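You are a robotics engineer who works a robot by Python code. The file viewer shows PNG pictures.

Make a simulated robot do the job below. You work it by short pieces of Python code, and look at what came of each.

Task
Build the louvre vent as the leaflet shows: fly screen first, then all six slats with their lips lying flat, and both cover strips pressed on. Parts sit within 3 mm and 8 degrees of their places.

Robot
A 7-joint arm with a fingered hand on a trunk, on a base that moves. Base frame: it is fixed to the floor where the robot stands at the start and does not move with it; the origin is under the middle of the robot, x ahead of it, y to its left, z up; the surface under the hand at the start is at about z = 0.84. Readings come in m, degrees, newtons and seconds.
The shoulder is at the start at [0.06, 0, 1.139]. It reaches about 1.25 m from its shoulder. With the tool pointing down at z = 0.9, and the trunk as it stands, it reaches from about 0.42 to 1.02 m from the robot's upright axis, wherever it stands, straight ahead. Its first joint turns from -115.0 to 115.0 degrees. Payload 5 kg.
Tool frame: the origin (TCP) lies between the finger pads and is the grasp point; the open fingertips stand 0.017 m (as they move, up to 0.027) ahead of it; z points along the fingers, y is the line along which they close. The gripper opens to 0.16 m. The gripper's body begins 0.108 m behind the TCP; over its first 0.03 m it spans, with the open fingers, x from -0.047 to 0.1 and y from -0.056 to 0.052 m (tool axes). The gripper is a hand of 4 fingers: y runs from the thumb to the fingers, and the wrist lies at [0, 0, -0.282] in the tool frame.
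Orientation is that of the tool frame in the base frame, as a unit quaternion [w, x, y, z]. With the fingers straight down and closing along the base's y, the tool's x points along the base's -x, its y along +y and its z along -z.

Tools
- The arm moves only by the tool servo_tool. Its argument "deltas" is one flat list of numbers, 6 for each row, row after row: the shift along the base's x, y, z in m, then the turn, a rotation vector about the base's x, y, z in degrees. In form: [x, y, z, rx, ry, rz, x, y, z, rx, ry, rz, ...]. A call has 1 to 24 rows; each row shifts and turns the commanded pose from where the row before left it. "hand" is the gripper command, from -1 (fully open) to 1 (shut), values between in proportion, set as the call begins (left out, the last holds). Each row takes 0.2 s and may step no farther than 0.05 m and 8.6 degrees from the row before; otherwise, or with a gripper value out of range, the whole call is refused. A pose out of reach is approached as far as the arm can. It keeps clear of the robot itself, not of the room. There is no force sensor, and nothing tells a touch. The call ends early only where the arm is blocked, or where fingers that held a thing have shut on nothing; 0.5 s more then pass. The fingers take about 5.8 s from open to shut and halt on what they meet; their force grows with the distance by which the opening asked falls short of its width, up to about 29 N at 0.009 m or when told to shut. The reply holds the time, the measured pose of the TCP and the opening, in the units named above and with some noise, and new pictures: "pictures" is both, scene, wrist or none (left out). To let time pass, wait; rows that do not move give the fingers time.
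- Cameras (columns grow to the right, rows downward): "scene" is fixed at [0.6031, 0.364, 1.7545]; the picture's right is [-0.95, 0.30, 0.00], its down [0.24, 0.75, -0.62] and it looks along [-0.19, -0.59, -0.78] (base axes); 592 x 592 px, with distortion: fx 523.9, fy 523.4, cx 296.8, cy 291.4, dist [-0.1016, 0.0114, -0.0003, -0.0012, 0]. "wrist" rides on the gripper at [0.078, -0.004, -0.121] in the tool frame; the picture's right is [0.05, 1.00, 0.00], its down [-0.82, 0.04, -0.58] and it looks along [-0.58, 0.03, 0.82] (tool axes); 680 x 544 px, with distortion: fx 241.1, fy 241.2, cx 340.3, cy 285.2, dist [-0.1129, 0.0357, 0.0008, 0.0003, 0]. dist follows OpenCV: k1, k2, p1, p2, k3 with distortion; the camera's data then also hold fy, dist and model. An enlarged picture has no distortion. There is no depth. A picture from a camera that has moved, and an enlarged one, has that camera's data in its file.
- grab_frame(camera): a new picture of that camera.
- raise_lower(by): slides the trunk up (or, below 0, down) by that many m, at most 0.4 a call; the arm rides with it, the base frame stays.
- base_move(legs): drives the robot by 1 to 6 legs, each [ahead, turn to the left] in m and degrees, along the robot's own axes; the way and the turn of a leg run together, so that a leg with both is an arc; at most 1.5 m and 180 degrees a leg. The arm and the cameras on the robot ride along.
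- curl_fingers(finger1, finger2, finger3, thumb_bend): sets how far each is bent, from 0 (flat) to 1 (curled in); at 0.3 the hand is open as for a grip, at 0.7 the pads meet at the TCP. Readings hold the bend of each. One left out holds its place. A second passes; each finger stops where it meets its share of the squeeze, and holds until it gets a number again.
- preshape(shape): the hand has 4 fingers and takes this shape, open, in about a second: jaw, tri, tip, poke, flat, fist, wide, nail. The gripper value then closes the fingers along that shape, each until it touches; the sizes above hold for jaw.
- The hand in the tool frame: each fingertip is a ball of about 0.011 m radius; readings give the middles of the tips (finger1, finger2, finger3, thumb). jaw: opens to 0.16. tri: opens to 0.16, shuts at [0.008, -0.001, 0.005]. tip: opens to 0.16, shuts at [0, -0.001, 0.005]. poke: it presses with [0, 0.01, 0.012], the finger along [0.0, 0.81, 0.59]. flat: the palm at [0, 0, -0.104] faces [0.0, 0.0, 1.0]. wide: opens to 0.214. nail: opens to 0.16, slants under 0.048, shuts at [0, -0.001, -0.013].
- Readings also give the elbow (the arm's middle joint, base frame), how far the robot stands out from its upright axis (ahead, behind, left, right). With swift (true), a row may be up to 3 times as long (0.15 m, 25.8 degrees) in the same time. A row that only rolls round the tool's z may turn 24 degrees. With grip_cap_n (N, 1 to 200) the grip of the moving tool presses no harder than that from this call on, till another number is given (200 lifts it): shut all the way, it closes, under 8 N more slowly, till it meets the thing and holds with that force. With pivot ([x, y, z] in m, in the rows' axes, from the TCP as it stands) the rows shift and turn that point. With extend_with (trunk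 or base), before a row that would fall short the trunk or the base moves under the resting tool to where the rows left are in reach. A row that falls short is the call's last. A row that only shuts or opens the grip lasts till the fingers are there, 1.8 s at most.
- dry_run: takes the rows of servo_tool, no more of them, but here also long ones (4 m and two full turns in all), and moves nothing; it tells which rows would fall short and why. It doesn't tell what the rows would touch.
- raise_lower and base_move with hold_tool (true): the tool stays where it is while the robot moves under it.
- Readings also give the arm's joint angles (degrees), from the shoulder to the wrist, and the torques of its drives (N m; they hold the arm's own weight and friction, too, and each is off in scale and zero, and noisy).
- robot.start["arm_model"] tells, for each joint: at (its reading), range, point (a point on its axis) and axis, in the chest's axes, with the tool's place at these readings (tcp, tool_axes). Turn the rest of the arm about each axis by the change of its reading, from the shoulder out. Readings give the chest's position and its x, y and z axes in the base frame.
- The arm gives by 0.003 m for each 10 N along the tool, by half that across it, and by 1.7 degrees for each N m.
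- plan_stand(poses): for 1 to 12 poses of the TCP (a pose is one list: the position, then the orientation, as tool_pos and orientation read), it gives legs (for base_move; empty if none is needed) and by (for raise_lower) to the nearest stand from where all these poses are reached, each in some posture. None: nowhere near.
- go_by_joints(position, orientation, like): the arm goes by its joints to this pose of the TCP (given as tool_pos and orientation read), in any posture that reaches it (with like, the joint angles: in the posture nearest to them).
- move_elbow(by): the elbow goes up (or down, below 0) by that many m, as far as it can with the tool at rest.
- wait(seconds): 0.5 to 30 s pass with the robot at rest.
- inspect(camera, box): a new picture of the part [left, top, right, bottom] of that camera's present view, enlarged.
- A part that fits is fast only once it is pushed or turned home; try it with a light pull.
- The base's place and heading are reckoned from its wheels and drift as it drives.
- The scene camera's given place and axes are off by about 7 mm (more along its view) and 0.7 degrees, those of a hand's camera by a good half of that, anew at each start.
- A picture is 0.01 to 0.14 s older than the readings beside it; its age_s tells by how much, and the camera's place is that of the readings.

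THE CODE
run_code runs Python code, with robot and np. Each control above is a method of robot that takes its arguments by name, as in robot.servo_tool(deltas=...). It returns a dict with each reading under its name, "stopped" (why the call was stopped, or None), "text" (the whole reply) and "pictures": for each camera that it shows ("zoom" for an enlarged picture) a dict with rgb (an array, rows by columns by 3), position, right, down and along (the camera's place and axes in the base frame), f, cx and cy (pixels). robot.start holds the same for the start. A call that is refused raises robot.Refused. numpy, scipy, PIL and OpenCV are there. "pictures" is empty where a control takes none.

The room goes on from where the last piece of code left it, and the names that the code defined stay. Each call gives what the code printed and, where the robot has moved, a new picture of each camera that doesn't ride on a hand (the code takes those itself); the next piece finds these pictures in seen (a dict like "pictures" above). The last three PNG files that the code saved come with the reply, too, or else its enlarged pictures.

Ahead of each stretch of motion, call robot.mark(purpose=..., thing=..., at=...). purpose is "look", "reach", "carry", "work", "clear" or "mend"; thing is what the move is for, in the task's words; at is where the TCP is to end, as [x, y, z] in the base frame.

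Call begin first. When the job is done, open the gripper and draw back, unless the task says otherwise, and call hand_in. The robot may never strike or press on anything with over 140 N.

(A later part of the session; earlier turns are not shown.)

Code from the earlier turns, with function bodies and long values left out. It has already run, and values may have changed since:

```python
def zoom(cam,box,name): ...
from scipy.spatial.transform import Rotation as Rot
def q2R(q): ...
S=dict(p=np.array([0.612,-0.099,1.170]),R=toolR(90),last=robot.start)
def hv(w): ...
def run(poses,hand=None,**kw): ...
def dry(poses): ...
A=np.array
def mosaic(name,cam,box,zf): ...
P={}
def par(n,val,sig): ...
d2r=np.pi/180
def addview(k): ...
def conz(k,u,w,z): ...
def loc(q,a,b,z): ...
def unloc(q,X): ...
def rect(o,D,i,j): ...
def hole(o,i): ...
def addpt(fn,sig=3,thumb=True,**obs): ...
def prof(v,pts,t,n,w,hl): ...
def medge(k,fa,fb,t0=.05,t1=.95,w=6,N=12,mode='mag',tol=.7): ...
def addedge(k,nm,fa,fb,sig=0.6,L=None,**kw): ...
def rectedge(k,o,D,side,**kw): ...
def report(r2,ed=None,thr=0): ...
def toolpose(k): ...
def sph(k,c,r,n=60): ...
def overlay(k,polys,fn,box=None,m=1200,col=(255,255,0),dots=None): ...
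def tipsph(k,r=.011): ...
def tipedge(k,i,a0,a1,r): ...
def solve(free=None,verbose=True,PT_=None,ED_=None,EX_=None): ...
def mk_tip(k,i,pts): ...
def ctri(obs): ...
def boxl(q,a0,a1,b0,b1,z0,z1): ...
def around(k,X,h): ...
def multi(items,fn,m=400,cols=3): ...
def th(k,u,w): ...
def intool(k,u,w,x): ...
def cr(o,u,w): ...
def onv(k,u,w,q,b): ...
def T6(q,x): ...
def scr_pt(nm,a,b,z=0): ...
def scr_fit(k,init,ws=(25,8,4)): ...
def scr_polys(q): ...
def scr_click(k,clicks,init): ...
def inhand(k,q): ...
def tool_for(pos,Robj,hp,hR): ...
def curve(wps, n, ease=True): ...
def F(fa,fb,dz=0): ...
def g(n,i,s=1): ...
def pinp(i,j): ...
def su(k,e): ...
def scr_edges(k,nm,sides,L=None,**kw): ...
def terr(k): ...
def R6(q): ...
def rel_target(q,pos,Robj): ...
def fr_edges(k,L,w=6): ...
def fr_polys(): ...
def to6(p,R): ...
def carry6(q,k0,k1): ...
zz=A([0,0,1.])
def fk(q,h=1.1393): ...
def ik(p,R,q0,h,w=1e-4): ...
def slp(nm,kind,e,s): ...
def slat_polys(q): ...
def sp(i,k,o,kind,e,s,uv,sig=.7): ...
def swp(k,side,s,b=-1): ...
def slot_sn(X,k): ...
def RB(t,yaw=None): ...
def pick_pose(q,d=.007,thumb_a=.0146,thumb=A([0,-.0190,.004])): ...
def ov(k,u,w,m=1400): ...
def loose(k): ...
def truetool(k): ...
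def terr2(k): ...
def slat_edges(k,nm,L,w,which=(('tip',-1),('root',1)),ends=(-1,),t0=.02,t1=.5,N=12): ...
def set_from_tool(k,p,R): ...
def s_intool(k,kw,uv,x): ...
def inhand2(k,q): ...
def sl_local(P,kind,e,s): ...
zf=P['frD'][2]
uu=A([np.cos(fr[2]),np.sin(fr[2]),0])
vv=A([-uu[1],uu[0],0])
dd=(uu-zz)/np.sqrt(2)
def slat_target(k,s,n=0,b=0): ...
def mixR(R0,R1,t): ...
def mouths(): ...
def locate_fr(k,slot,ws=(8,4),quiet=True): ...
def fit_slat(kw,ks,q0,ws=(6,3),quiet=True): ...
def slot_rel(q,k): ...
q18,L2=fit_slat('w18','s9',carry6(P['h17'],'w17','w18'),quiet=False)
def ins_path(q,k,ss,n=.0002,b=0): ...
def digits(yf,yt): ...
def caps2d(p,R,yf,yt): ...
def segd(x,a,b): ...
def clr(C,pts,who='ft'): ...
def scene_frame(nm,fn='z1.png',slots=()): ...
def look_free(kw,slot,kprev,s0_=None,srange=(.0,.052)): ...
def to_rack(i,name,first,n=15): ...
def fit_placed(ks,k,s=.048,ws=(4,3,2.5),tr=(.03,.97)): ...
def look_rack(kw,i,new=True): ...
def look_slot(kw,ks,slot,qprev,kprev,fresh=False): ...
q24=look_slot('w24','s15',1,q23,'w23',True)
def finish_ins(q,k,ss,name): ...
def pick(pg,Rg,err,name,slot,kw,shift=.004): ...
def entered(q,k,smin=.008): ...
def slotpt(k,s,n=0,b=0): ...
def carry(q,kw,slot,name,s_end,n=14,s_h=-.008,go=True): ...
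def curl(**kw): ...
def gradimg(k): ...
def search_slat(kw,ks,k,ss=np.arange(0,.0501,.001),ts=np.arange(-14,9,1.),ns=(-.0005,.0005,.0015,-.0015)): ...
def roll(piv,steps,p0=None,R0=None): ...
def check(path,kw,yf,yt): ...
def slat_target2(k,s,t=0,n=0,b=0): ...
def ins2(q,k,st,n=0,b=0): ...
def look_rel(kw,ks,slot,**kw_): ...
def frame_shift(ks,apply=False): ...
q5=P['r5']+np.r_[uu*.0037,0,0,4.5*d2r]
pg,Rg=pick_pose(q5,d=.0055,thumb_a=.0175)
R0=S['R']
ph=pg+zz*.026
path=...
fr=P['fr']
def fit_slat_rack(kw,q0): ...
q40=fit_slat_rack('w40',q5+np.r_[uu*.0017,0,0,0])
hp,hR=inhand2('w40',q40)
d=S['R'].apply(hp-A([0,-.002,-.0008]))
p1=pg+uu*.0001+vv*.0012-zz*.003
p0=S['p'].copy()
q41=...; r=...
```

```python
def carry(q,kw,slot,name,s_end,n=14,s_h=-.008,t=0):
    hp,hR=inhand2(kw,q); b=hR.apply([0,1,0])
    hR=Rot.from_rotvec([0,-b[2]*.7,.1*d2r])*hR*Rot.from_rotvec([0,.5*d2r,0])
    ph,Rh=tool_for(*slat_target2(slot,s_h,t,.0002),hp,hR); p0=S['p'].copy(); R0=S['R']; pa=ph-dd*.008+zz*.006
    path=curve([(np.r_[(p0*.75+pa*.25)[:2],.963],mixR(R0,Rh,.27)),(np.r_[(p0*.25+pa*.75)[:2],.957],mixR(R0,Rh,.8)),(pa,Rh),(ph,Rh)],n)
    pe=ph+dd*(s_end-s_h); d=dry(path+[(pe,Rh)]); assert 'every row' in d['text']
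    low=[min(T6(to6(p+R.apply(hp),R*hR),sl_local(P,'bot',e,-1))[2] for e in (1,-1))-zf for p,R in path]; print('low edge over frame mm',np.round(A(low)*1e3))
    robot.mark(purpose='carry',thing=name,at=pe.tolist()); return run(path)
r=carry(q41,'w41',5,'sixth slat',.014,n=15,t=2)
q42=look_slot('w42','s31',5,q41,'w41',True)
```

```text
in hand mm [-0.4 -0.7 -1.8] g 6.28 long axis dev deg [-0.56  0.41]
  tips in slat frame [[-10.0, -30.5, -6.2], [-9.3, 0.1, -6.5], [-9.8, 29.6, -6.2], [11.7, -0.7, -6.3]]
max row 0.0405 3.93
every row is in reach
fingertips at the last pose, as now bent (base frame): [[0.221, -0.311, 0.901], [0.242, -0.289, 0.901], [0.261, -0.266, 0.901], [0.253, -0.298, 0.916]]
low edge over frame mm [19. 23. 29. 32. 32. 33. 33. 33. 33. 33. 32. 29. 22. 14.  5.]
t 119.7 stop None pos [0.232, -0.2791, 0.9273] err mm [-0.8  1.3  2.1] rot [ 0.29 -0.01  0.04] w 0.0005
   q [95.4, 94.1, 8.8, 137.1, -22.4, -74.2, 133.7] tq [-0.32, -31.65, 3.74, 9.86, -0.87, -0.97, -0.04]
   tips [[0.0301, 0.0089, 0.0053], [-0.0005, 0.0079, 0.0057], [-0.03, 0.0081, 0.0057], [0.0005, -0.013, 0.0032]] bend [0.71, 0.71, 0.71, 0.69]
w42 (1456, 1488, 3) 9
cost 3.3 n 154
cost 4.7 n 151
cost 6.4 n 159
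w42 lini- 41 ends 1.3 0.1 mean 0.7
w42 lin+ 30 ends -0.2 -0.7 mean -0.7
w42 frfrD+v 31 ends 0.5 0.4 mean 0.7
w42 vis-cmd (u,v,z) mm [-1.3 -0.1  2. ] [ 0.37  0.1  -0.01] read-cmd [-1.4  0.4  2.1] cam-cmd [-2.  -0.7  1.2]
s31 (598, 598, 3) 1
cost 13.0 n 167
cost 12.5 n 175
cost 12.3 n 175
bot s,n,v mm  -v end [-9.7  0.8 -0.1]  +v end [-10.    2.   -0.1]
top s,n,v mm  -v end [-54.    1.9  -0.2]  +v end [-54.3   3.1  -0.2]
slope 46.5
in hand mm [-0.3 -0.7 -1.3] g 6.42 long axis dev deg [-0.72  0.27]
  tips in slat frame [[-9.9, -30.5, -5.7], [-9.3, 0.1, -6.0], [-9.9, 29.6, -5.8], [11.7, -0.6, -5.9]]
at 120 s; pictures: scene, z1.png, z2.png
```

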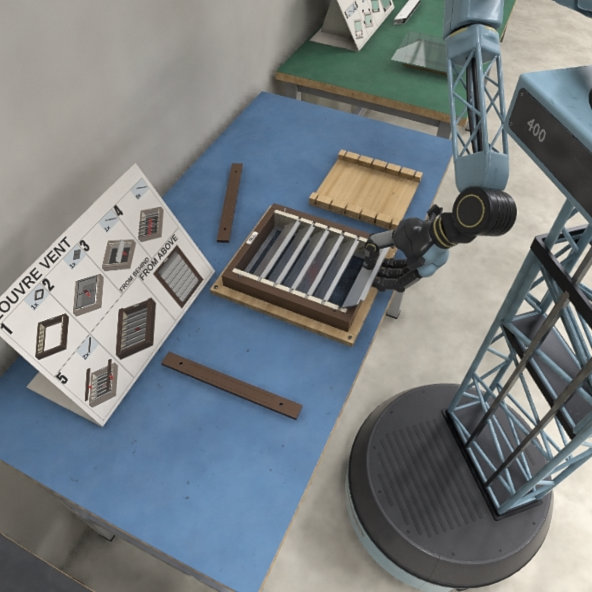

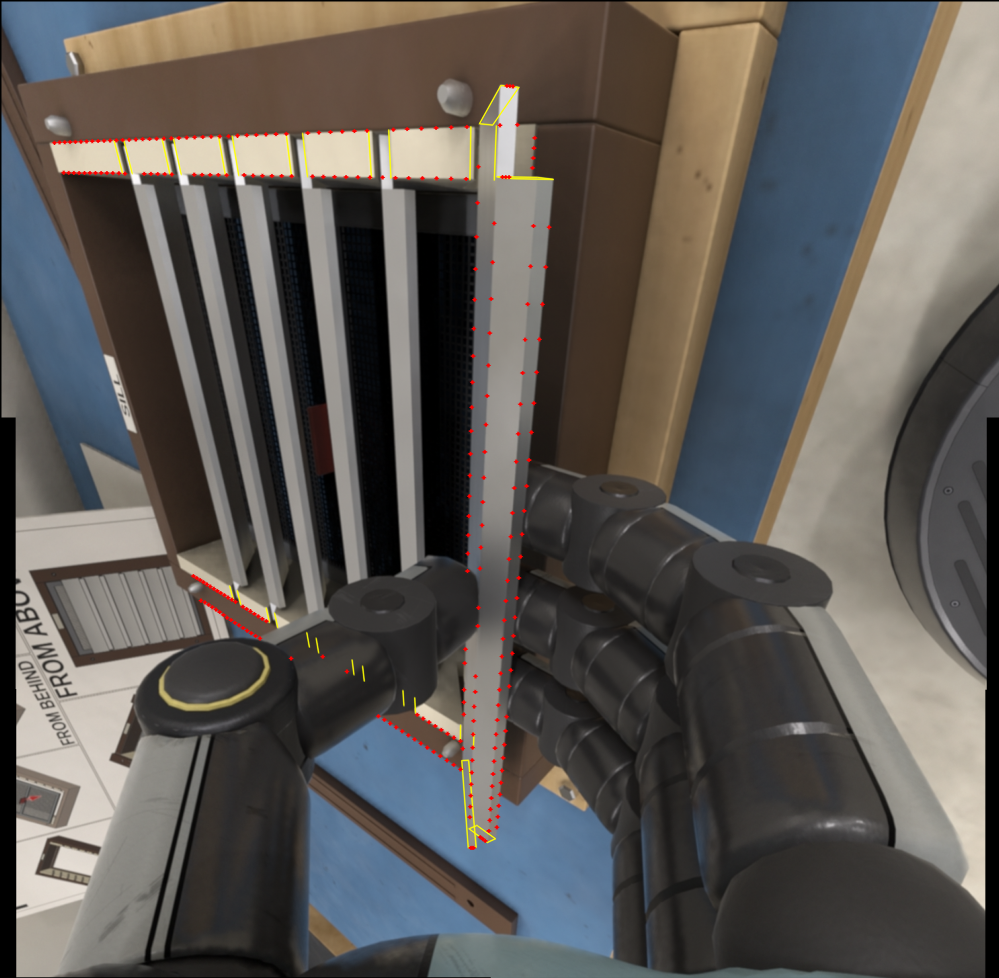

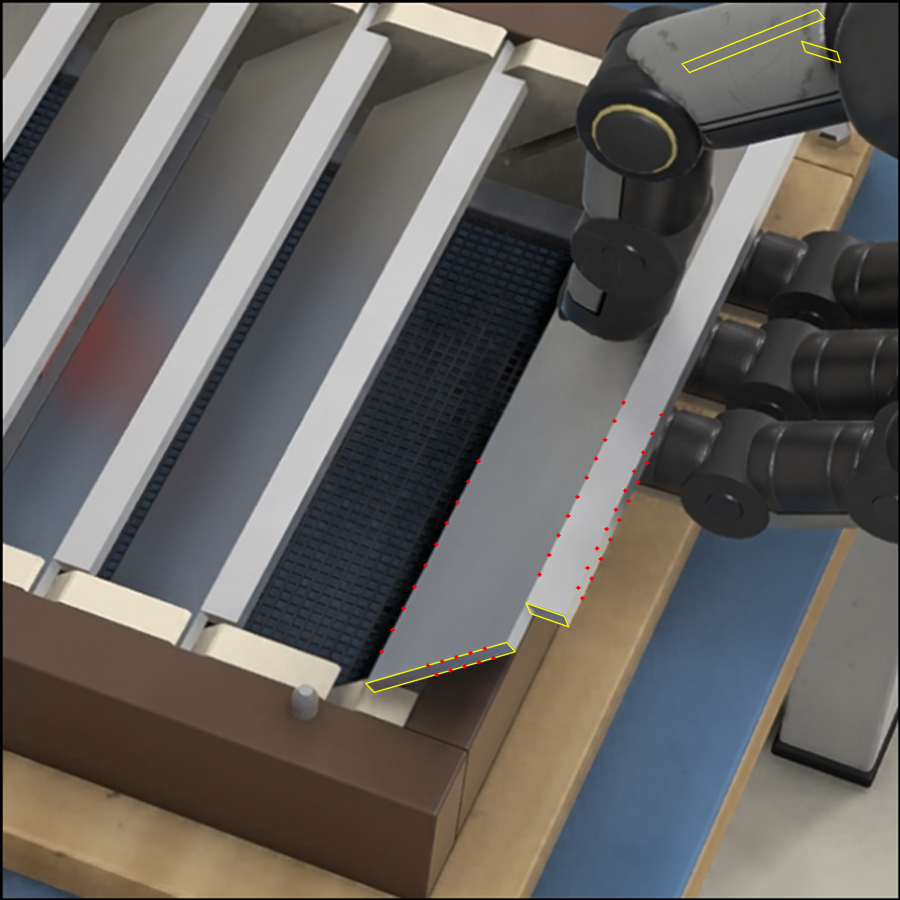

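```python
path=ins2(q42,5,[(-.009,2,0),(-.005,2,0),(0,2.5,0),(.005,3.5,0),(.009,4,0),(.011,4.5,0)],n=.0001,b=.0002)
check(path,'w42',.0083,-.013)
r=run(path)
q43=look_slot('w43','s32',5,q42,'w42',True); check([(S['p'],S['R'])],'w43',.0083,-.013)
```

```text
tilt 37 rail clr 19.3 finger [-156.3   28. ] fnail (-147,17) thumb [-140.3   42.1] tnail z 31
tilt 37 rail clr 15.8 finger [-153.6   25.1] fnail (-144,14) thumb [-137.5   39.2] tnail z 28
tilt 36 rail clr 11.8 finger [-150.    21.7] fnail (-141,11) thumb [-133.8   35.7] tnail z 24
tilt 35 rail clr 8.7 finger [-146.1   18.7] fnail (-137,8) thumb [-129.7   32.4] tnail z 21
tilt 35 rail clr 6.1 finger [-143.2   16.1] fnail (-134,5) thumb [-126.7   29.6] tnail z 18
tilt 34 rail clr 4.8 finger [-141.7   14.8] fnail (-133,4) thumb [-125.1   28.2] tnail z 16
t 121.3 stop None pos [0.245, -0.2898, 0.9128] err mm [0.5 0.3 2. ] rot [-0.13  0.23 -0.22] w 0.0005
   q [93.3, 93.4, 11.1, 135.0, -17.0, -70.4, 133.4] tq [0.81, -31.94, 3.65, 8.66, -0.8, -0.89, -0.01]
   tips [[0.0301, 0.0089, 0.0053], [-0.0005, 0.0079, 0.0057], [-0.03, 0.0081, 0.0057], [0.0005, -0.013, 0.0032]] bend [0.71, 0.71, 0.71, 0.69]
w43 (1456, 1488, 3) 9
cost 7.5 n 146
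cost 7.9 n 146
cost 7.5 n 146
w43 lini- 39 ends 1.7 -0.1 mean 1.0
w43 frfrD+v 24 ends 0.1 1.2 mean 0.8
w43 vis-cmd (u,v,z) mm [-0.8 -0.6  0.7] [-0.1   0.07 -0.17] read-cmd [0.2 0.5 2. ] cam-cmd [-2.8 -1.1  0.2]
s32 (598, 598, 3) 1
cost 11.8 n 170
cost 11.0 n 175
cost 9.8 n 175
bot s,n,v mm  -v end [11.1 -0.7 -0.5]  +v end [12.7 -0.9 -0.5]
top s,n,v mm  -v end [-33.    2.6  -0.2]  +v end [-31.4   2.5  -0.2]
slope 49.3
in hand mm [-0.3 -0.7 -1.6] g 6.55 long axis dev deg [-0.9   0.23]
  tips in slat frame [[-9.8, -30.5, -6.0], [-9.3, 0.1, -6.3], [-10.0, 29.6, -6.1], [11.7, -0.6, -6.2]]
tilt 34 rail clr 3.5 finger [-141.3   13.5] fnail (-132,2) thumb [-124.6   26.9] tnail z 15
at 121 s; pictures: scene, z1.png, z2.png
```

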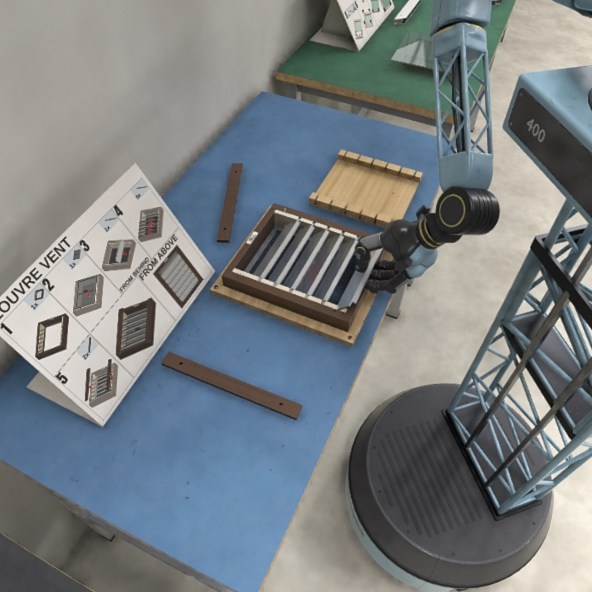

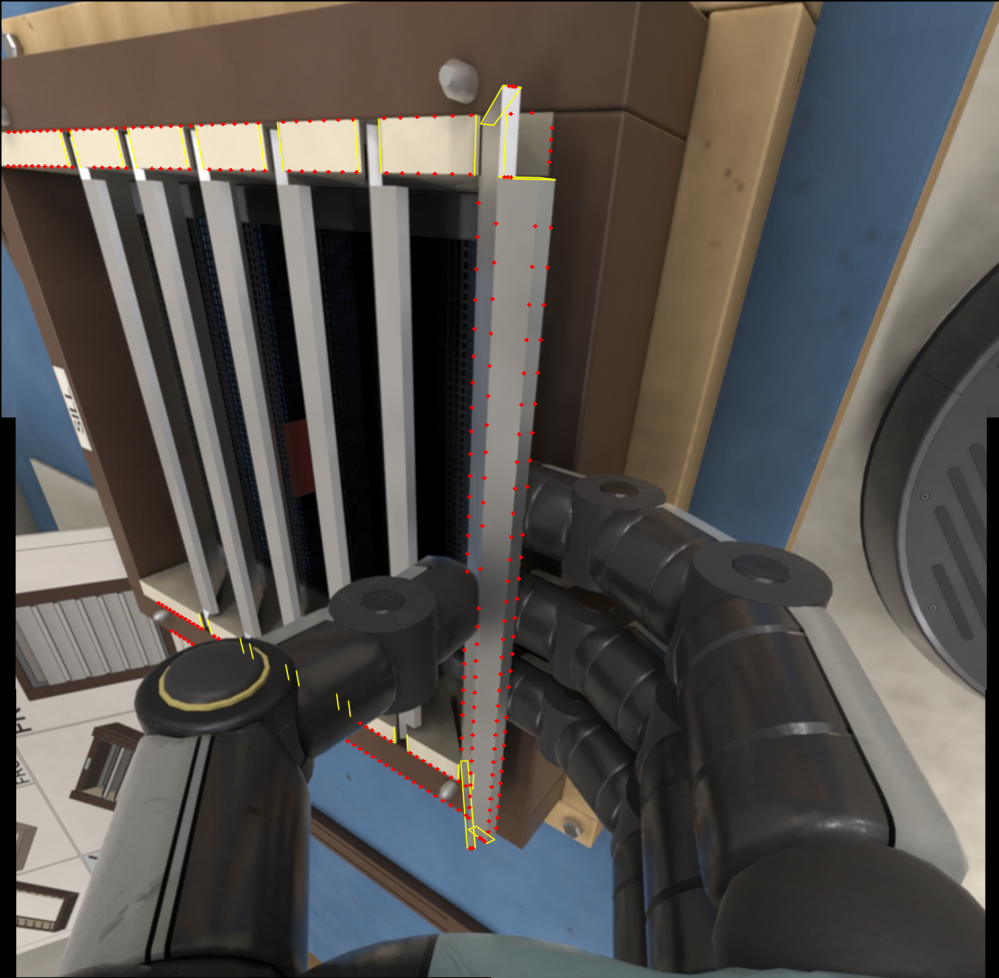

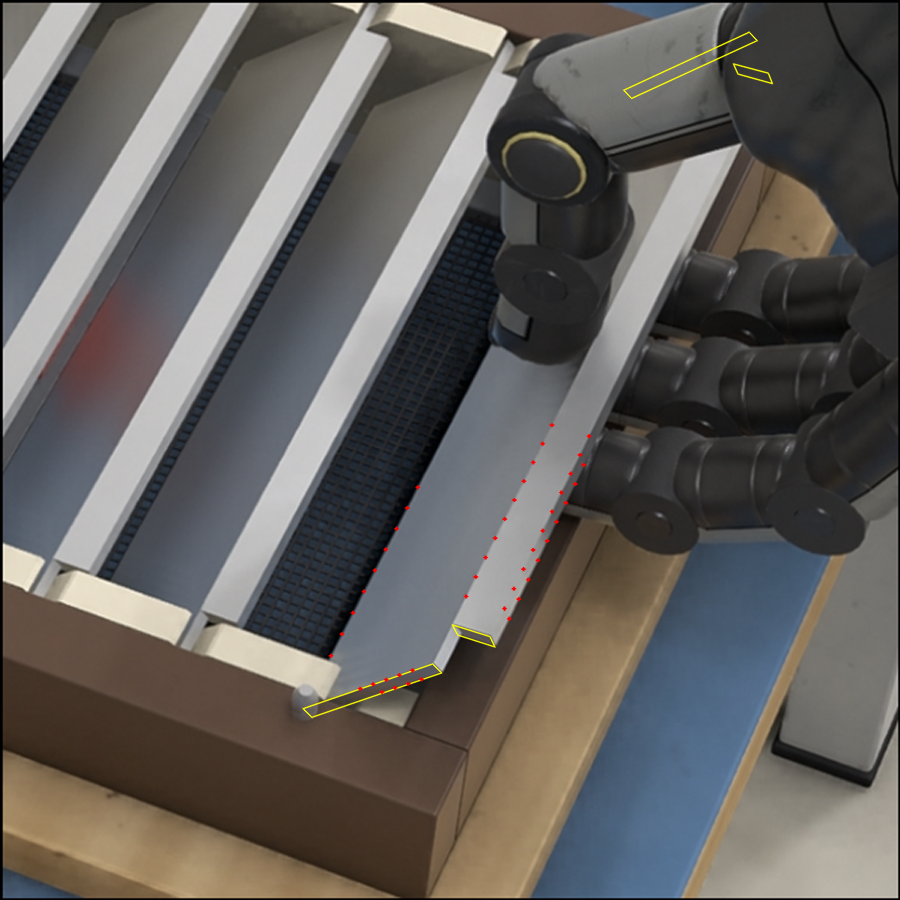

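```python
robot.mark(purpose='clear',thing='sixth slat',at=(S['p']+zz*.002).tolist())
r=curl(finger1=.70,finger2=.70,finger3=.70,thumb_bend=.60)
q44=look_rel('w44','s33',5,ss=np.arange(.006,.022,.0005),ts=np.arange(-4,11,.5))
e=truetool('w44')[0]-S['p']; piv=T6(q44,sl_local(P,'tip',0,-1))-e; print(unloc(fr,piv+e)-[0,0,zf])
path=roll(piv,[(5,.0005,.001),(12,.001,.002),(19,.001,.0025),(26,.001,.0025)])
check([(S['p'],S['R'])]+path,'w44',.0105,-.029)
```

```text
t 122.5 stop None pos [0.2449, -0.2897, 0.913] err mm [0.4 0.4 2.2] rot [-0.13  0.23 -0.22] w 0.035
   q [93.3, 93.4, 11.1, 135.0, -17.1, -70.4, 133.4] tq [0.53, -32.5, 3.83, 8.6, -0.86, -0.98, -0.01]
   tips [[0.0301, 0.0089, 0.0053], [-0.0007, 0.009, 0.0059], [-0.03, 0.0076, 0.0056], [-0.0007, -0.0309, 0.0026]] bend [0.71, 0.71, 0.71, 0.6]
w44 (1456, 1488, 3) 9
cost 7.6 n 152
cost 7.8 n 155
cost 7.5 n 155
w44 lini- 39 ends 1.7 -0.0 mean 1.0
w44 frfrD+v 32 ends 1.0 0.6 mean 0.8
w44 vis-cmd (u,v,z) mm [-0.9 -0.5  0.9] [-0.07  0.04 -0.15] read-cmd [0.1 0.6 2.2] cam-cmd [-3.  -1.1  0.5]
s33 (598, 598, 3) 1
search 68.0 (np.float64(0.014500000000000008), np.float64(6.5), 0.0005)
cost 8.9 n 173
cost 13.7 n 176
cost 11.8 n 177
bot s,n,v mm  -v end [14.3 -1.3 -0.3]  +v end [14.8 -1.  -0.3]
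top s,n,v mm  -v end [-29.7   4.1  -0.2]  +v end [-29.2   4.4  -0.2]
slope 51.9
in hand mm [-0.2 -2.8  1. ] g 3.92 long axis dev deg [-0.96 -0.03]
  tips in slat frame [[-11.5, -30.5, -3.5], [-12.1, 0.3, -4.1], [-11.2, 29.6, -3.8], [27.9, 1.0, -3.5]]
[-0.1441 -0.0002  0.0229]
tilt 34 rail clr 2.2 finger [-143.    12.2] fnail (-134,1) thumb [-111.5   36.1] tnail z 24
tilt 29 rail clr 3.2 finger [-143.5   13.2] fnail (-136,1) thumb [-110.    34.2] tnail z 21
tilt 22 rail clr 4.2 finger [-144.3   14.2] fnail (-138,2) thumb [-108.5   31. ] tnail z 17
tilt 15 rail clr 5.0 finger [-145.6   15. ] fnail (-141,2) thumb [-108.    27.2] tnail z 12
tilt 8 rail clr 5.3 finger [-146.8   15.3] fnail (-144,2) thumb [-108.    22.9] tnail z 7
at 123 s; pictures: scene, z1.png, z2.png
```

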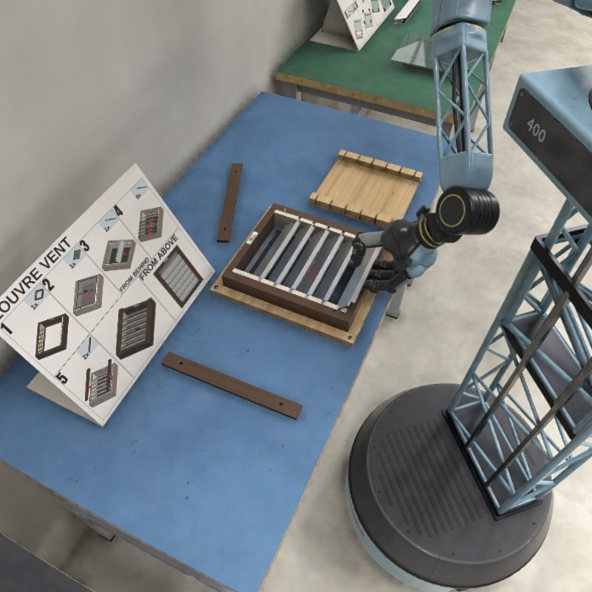

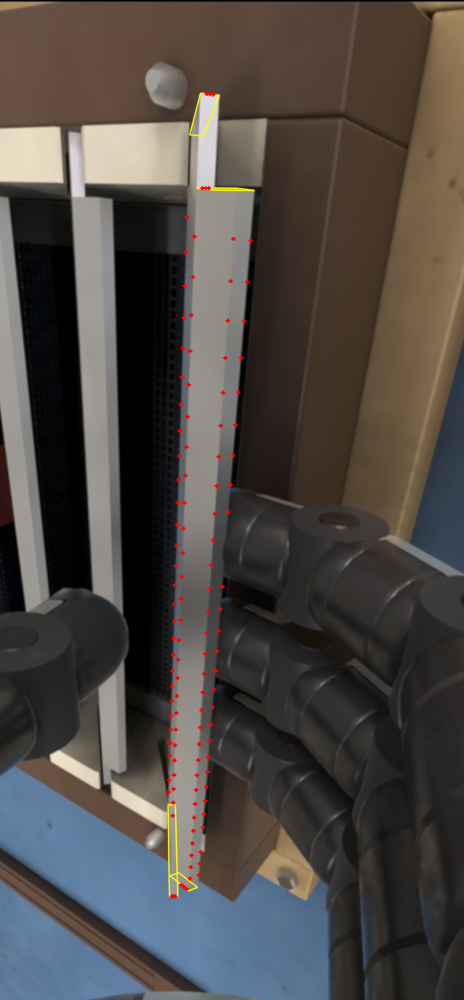

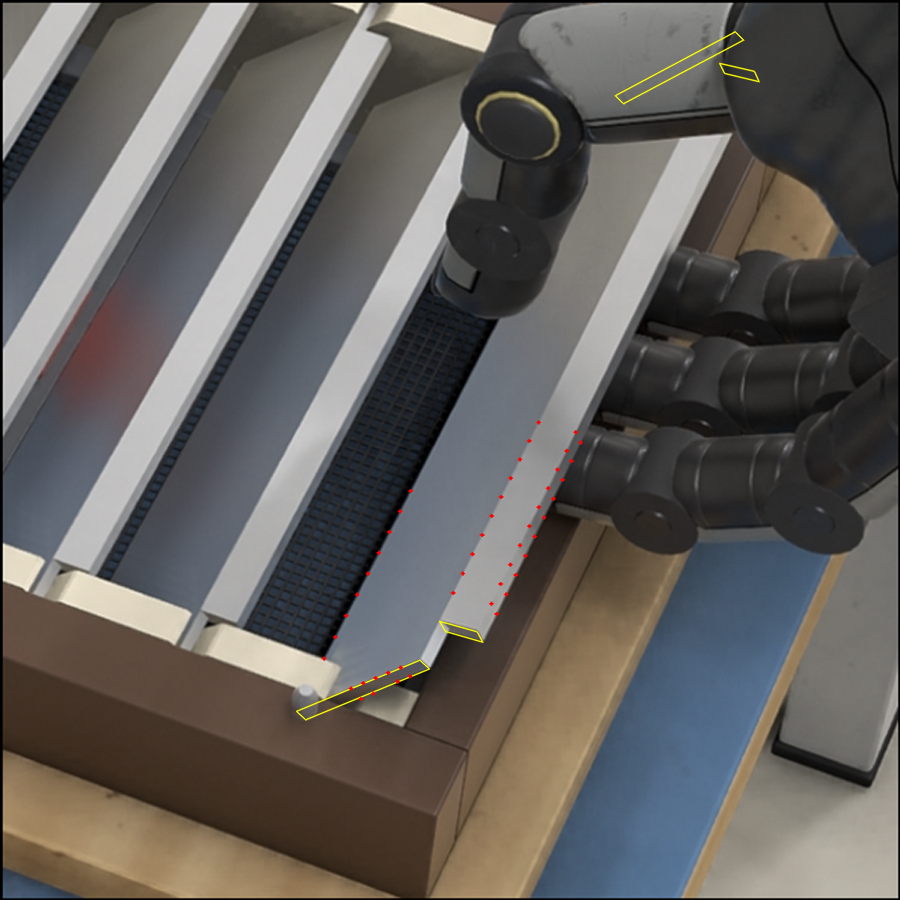

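```python
path=roll(piv,[(5,0,0),(12,-.0003,.0003),(19,-.0007,.0006),(25,-.001,.0008)])
check(path,'w44',.0085,-.030)
r=run(path)
scene_frame('s34','z1.png'); fit_placed('s34',5,tr=(.55,.95))
```

```text
tilt 29 rail clr 3.3 finger [-142.3   13.3] fnail (-135,1) thumb [-109.6   33.7] tnail z 21
tilt 22 rail clr 3.5 finger [-143.8   13.5] fnail (-138,1) thumb [-108.8   29.7] tnail z 15
tilt 15 rail clr 3.8 finger [-145.4   13.8] fnail (-141,0) thumb [-108.7   25.6] tnail z 10
tilt 9 rail clr 4.1 finger [-146.7   14.1] fnail (-143,0) thumb [-109.   22.] tnail z 6
t 123.9 stop None pos [0.2423, -0.2893, 0.9105] err mm [-1.  -0.2  1.6] rot [-0.21 -0.06  0.2 ] w 0.0366
   q [80.3, 81.1, 14.4, 132.4, 12.9, -41.7, 130.9] tq [0.26, -35.77, 3.7, 4.3, -0.22, -0.5, 0.05]
   tips [[0.0306, 0.0098, 0.006], [-0.0007, 0.009, 0.0059], [-0.0303, 0.0074, 0.0059], [-0.0007, -0.0309, 0.0026]] bend [0.7, 0.71, 0.71, 0.6]
s34 (758, 1089, 3) 4
no edge s34 tip1
no edge s34 root1
cost 0.1 n 7
no edge s34 tip1
no edge s34 root1
cost 0.1 n 7
no edge s34 tip1
no edge s34 root1
cost 0.1 n 7
slat 5 s ends [45.3 50.3] n -0.5 res [0.1]
at 124 s; pictures: scene, z1.png
```

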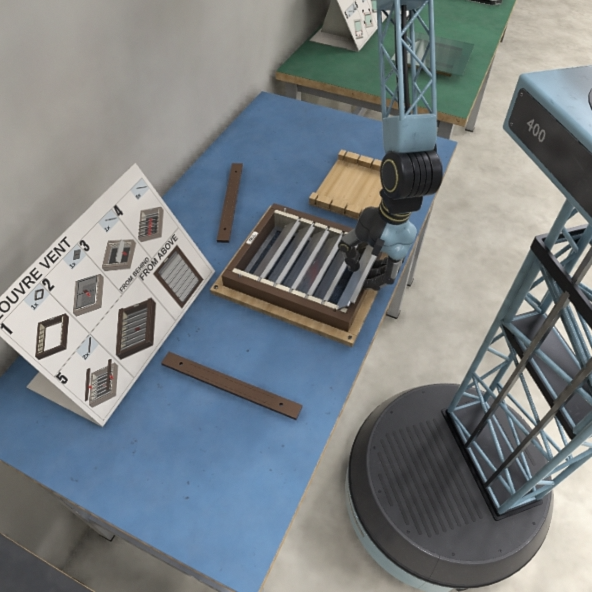

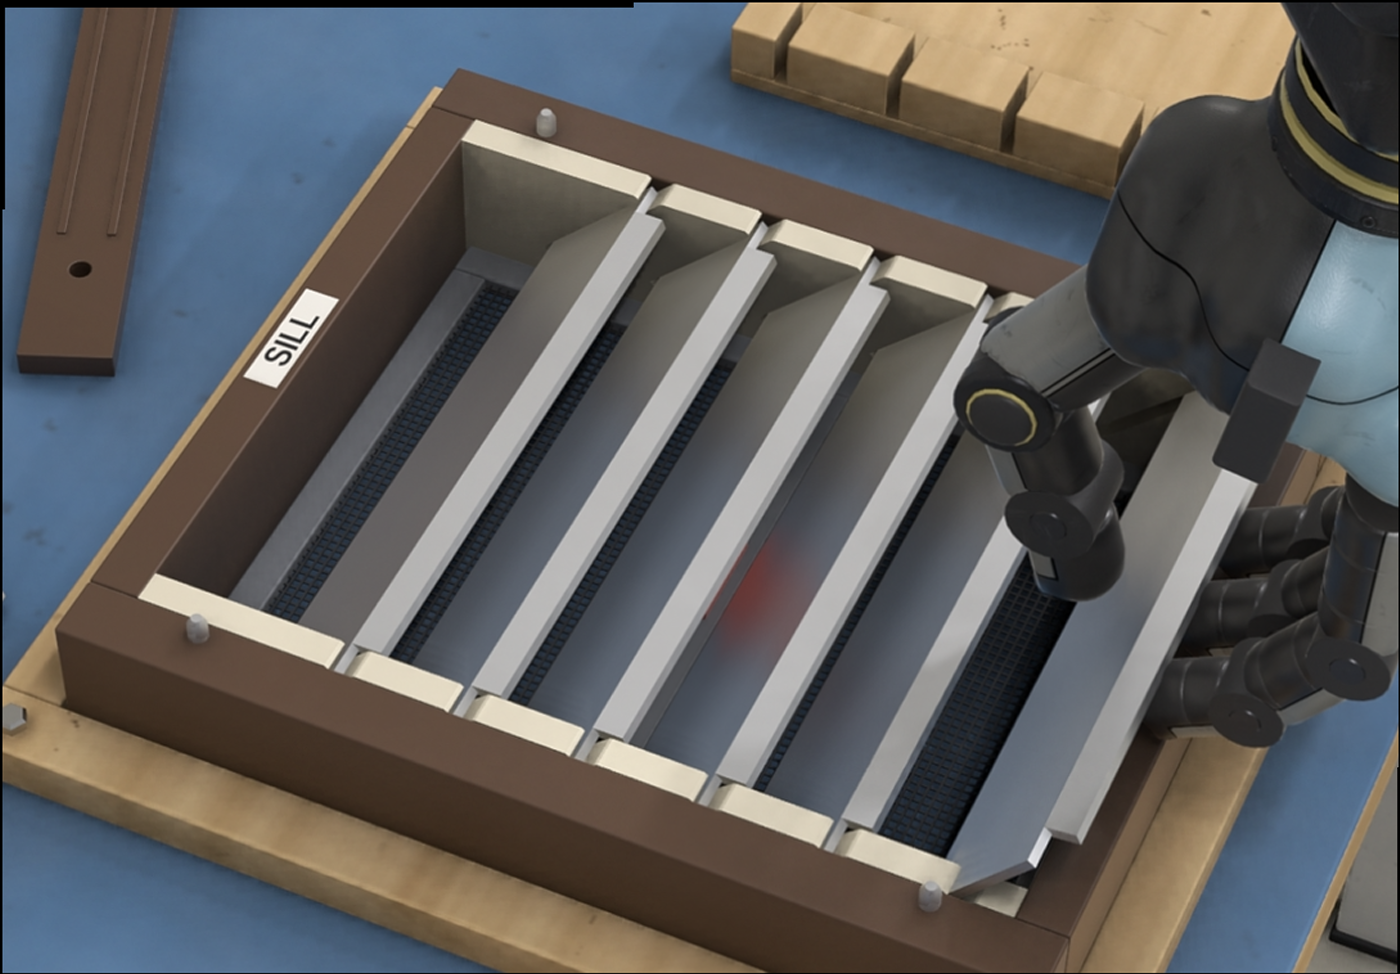

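```python
q45=look_rel('w45','s35',5,ss=np.arange(.006,.026,.0005),ts=np.arange(-4,11,.5))
e=truetool('w45')[0]-S['p']; piv=T6(q45,sl_local(P,'tip',0,-1))-e; print(unloc(fr,piv+e)-[0,0,zf])
check([(S['p'],S['R'])],'w45',.0085,-.030)
```

```text
w45 (1456, 1488, 3) 9
cost 8.4 n 92
cost 9.1 n 91
cost 9.0 n 92
w45 lini- 17 ends 1.7 1.2 mean 1.4
w45 vis-cmd (u,v,z) mm [-0.9 -0.6  1.5] [-0.14 -0.26  0.24] read-cmd [-0.6 -0.9  1.6] cam-cmd [-2.1 -0.5  1.4]
s35 (598, 598, 3) 1
search 72.1 (np.float64(0.014500000000000008), np.float64(7.0), 0.0005)
cost 34.5 n 168
cost 29.3 n 174
cost 26.1 n 175
w45 _htip-1 25 ends 0.3 -1.3 mean -0.7
w45 _htip1 30 ends 0.2 -1.3 mean -0.9
w45 _hroot1 28 ends 1.3 -0.7 mean 0.0
w45 _hbot1 26 ends 0.0 -1.3 mean -0.5
bot s,n,v mm  -v end [14.8 -1.2 -0.4]  +v end [15.4 -1.1 -0.4]
top s,n,v mm  -v end [-29.2   4.1  -0.3]  +v end [-28.6   4.3  -0.3]
slope 51.9
in hand mm [-0.2 -4.9 -0.8] g 28.64 long axis dev deg [-1.34 -0.01]
  tips in slat frame [[-15.6, -31.1, 0.8], [-15.5, 0.2, 0.8], [-14.7, 29.9, 0.4], [21.1, 1.2, -15.4]]
[-0.1437 -0.0003  0.0225]
tilt 9 rail clr 4.7 finger [-146.7   14.7] fnail (-143,1) thumb [-108.9   22.6] tnail z 6
at 124 s; pictures: z1.png, z2.png
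```

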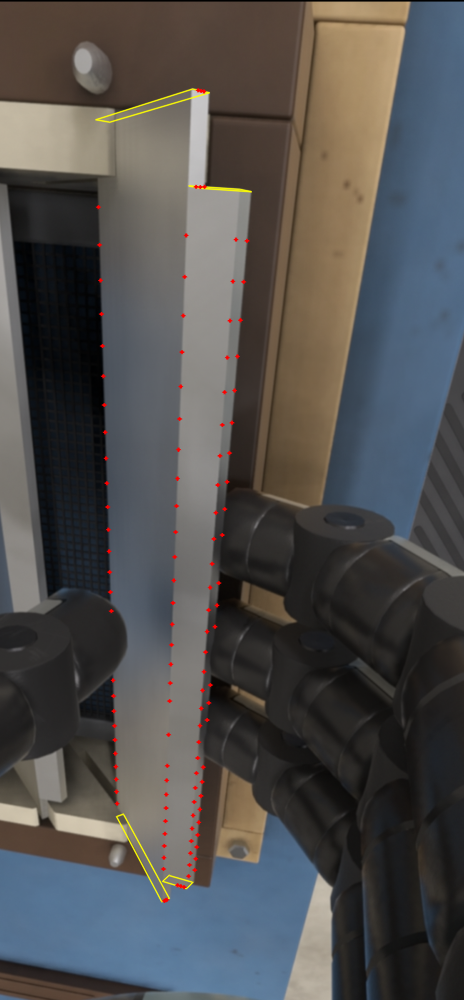

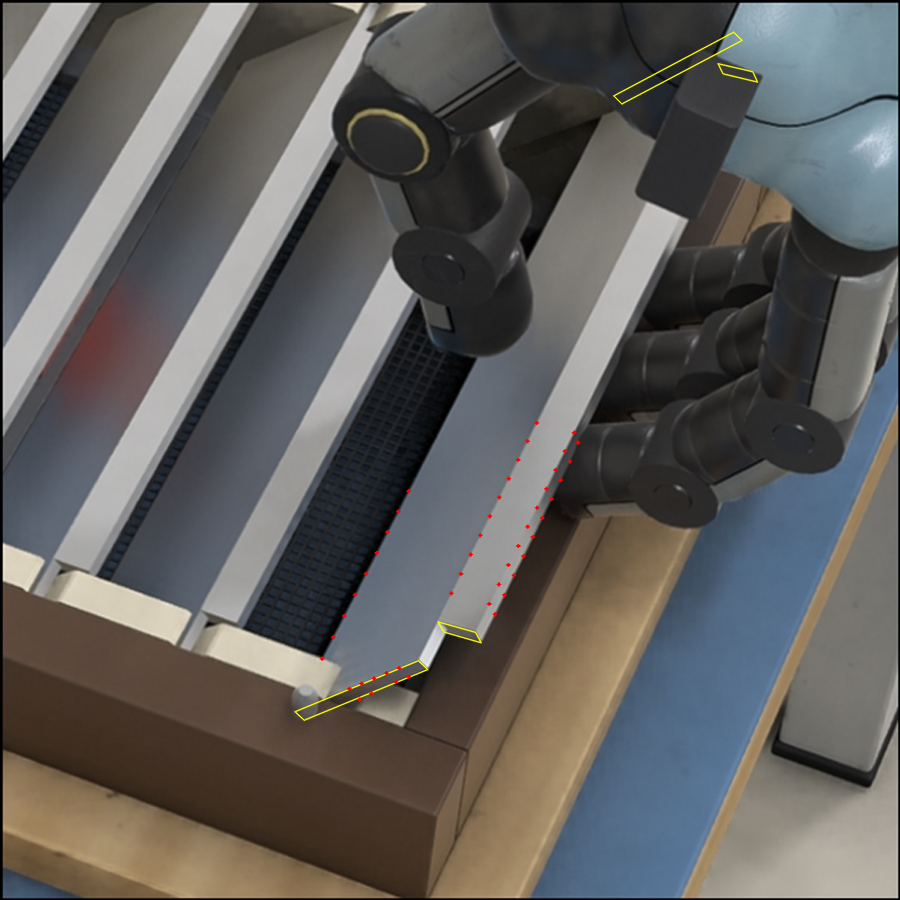

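```python
path=roll(piv,[(4,-.001,0),(8,-.0022,0)])
check(path,'w45',.0085,-.030)
r=run(path)
scene_frame('s36','z3.png'); fit_placed('s36',5,tr=(.55,.95))
```

```text
tilt 5 rail clr 4.9 finger [-148.2   14.9] fnail (-146,1) thumb [-110.    20.2] tnail z 4
tilt 1 rail clr 5.4 finger [-149.9   15.2] fnail (-149,1) thumb [-111.5   17.8] tnail z 1
t 124.8 stop None pos [0.2407, -0.2868, 0.9094] err mm [-0.9  0.7  1.1] rot [0.14 0.07 0.06] w 0.0354
   q [73.7, 77.9, 12.1, 129.5, 22.9, -30.1, 128.9] tq [0.18, -36.74, 2.86, 4.58, 0.11, -0.03, 0.09]
   tips [[0.0305, 0.0091, 0.0057], [0.0002, 0.0083, 0.006], [-0.0303, 0.0074, 0.0059], [-0.0007, -0.0309, 0.0026]] bend [0.71, 0.71, 0.71, 0.6]
s36 (758, 1089, 3) 4
no edge s36 tip1
cost 20.0 n 10
no edge s36 tip-1
no edge s36 tip1
cost 1.0 n 7
no edge s36 tip1
cost 2.2 n 10
slat 5 s ends [34.3 54.2] n -0.5 res [0.7, 0.4]
at 125 s; pictures: scene, z3.png
```

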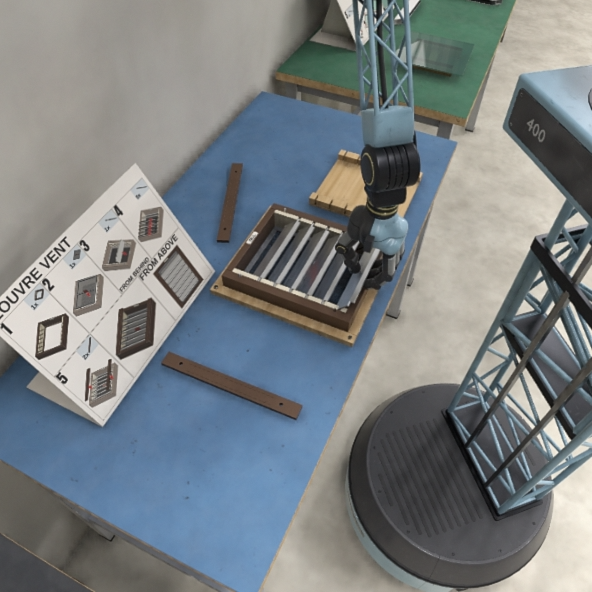

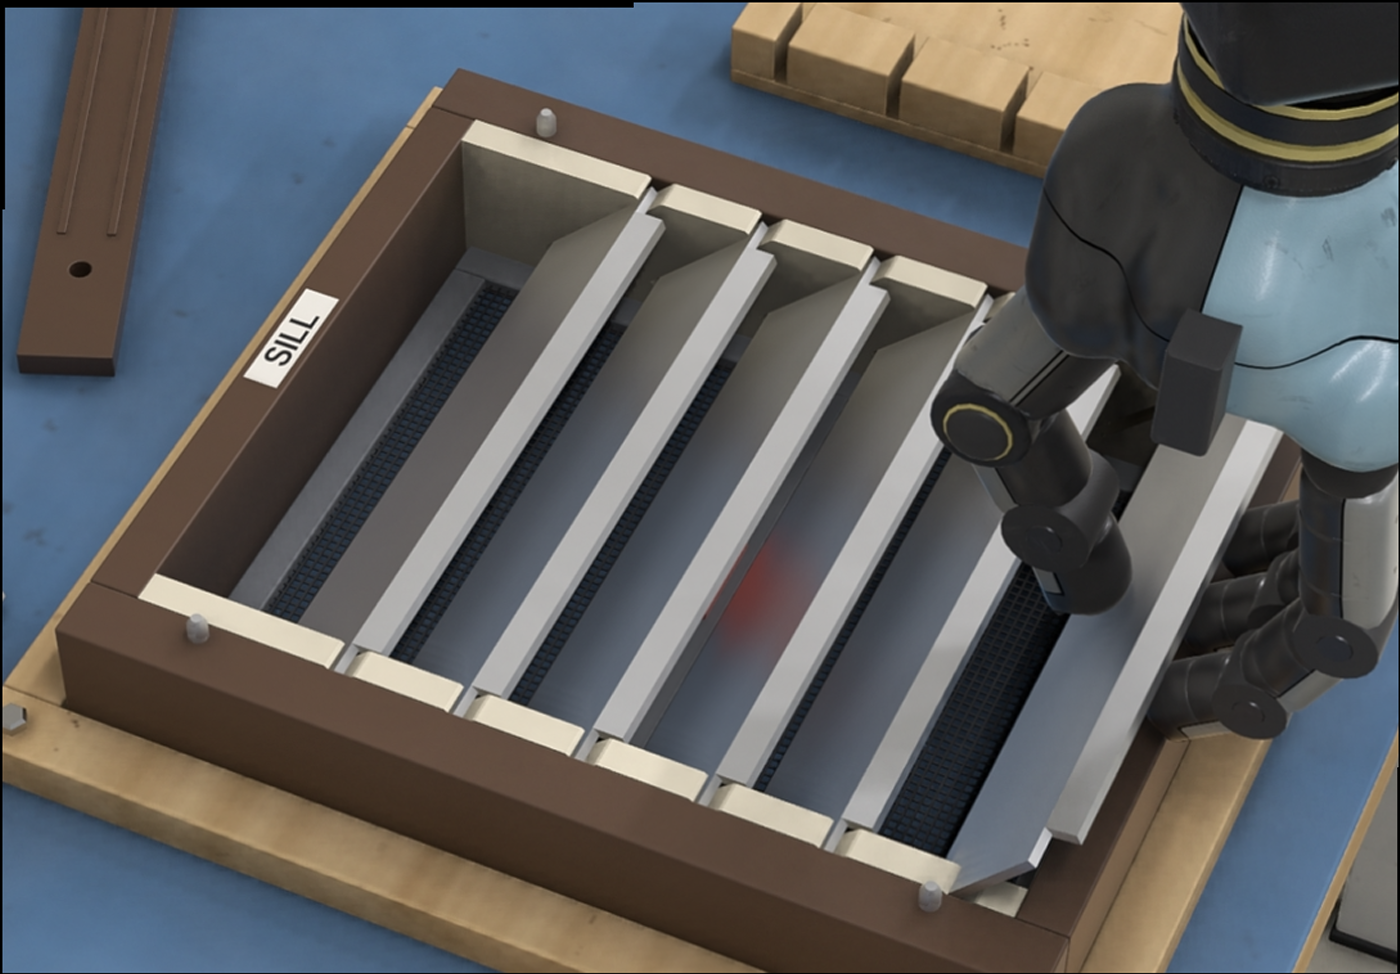

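```python
q46=look_rel('w46','s37',5,ss=np.arange(.006,.026,.0005),ts=np.arange(-4,11,.5))
e=truetool('w46')[0]-S['p']; piv=T6(q46,sl_local(P,'tip',0,-1))-e; print(unloc(fr,piv+e)-[0,0,zf])
check([(S['p'],S['R'])],'w46',.0085,-.030)
z=zoom('wrist',[285,215,398,325],'z3.png')
```

```text
w46 (1456, 1488, 3) 9
cost 10.0 n 73
cost 9.8 n 74
cost 9.9 n 75
w46 lini- 13 ends 1.8 1.5 mean 1.6
w46 lin+ 19 ends -1.2 -1.0 mean -0.9
w46 vis-cmd (u,v,z) mm [-1.1 -0.5  1.4] [0.07 0.05 0.09] read-cmd [-1.1 -0.   1.1] cam-cmd [-2.2 -0.1  1.2]
s37 (598, 598, 3) 1
search 76.5 (np.float64(0.012500000000000006), np.float64(7.5), 0.0015)
no edge w46 tend1
no edge w46 lend1
cost 25.7 n 159
cost 46.1 n 173
no edge w46 lend-1
cost 43.1 n 174
w46 _htip-1 27 ends 0.6 -1.8 mean -0.9
w46 _htip1 30 ends 0.4 -2.0 mean -1.2
w46 _hroot1 29 ends 1.5 -1.5 mean -0.3
w46 _hbot1 26 ends 0.9 -1.8 mean -0.7
w46 lend1 3 ends -1.3 -1.4 mean -1.3
bot s,n,v mm  -v end [14.6 -1.3 -0.5]  +v end [15.3 -1.  -0.5]
top s,n,v mm  -v end [-29.4   3.8  -0.3]  +v end [-28.7   4.2  -0.3]
slope 51.6
in hand mm [-0.  -7.1 -2.2] g 37.22 long axis dev deg [-1.24  0.13]
  tips in slat frame [[-17.2, -30.9, 3.1], [-17.2, -0.6, 2.8], [-16.9, 30.0, 2.8], [16.1, 1.2, -18.2]]
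[-0.144  -0.0003  0.0225]
tilt 1 rail clr 5.3 finger [-150.1   15.1] fnail (-149,1) thumb [-111.7   17.7] tnail z 1
at 125 s; pictures: z1.png, z2.png, z3.png
```

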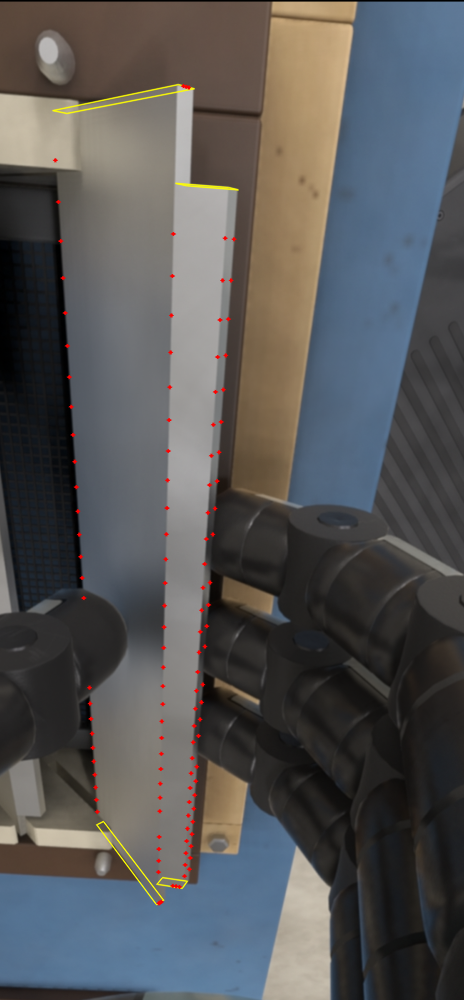

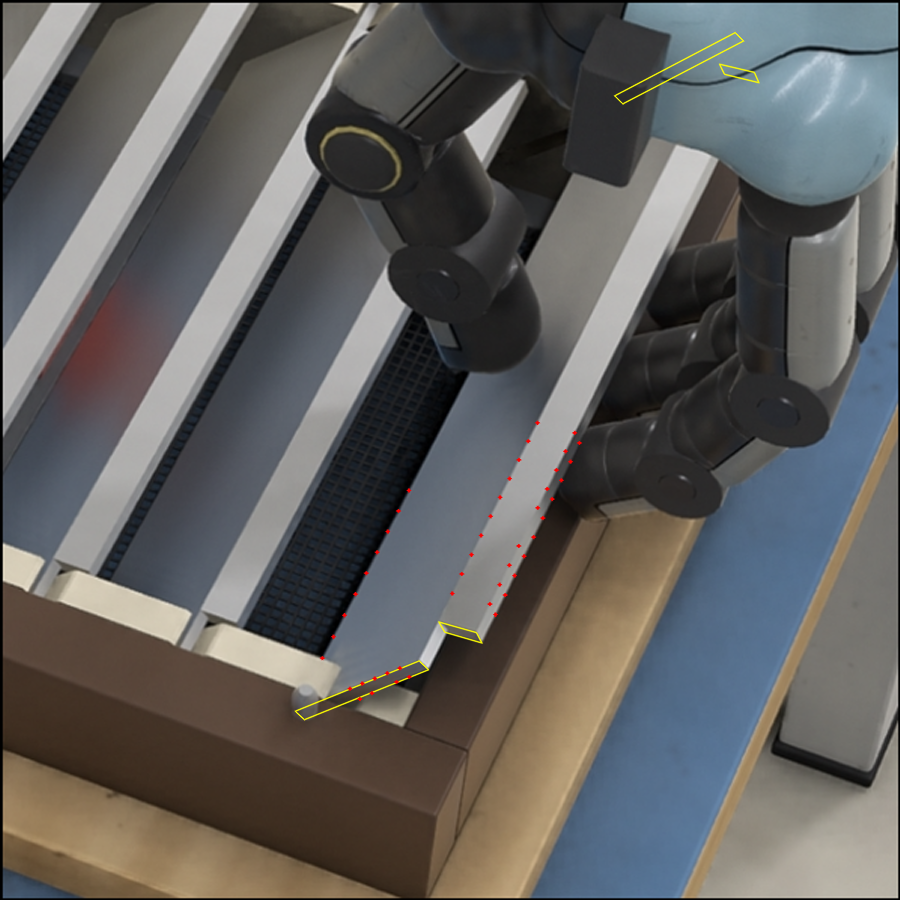

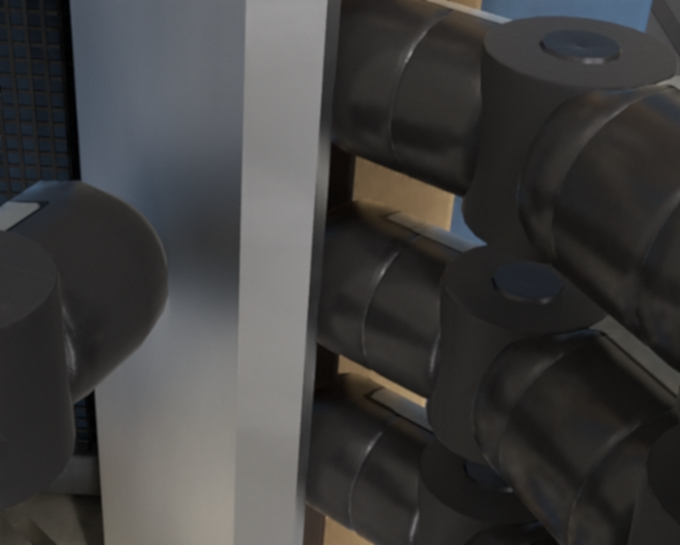

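```python
r=curl(finger1=.665,finger2=.665,finger3=.665)
scene_frame('s38','z3.png'); fit_placed('s38',5,tr=(.55,.95))
```

```text
t 125.9 stop None pos [0.2409, -0.2869, 0.9093] err mm [-0.7  0.6  1. ] rot [0.14 0.07 0.16] w 0.0436
   q [73.5, 77.9, 12.1, 129.4, 23.0, -30.0, 128.9] tq [0.81, -36.16, 3.1, 4.4, 0.06, -0.07, 0.02]
   tips [[0.0306, 0.0184, 0.0061], [-0.0001, 0.018, 0.007], [-0.0299, 0.0173, 0.0062], [0.0003, -0.0316, 0.0039]] bend [0.66, 0.66, 0.66, 0.6]
s38 (758, 1089, 3) 4
cost 1.4 n 64
cost 1.4 n 64
cost 1.4 n 64
slat 5 s ends [47.9 47.5] n -0.5 res [0.1, 0.2, 0.3]
at 126 s; pictures: scene, z3.png
```

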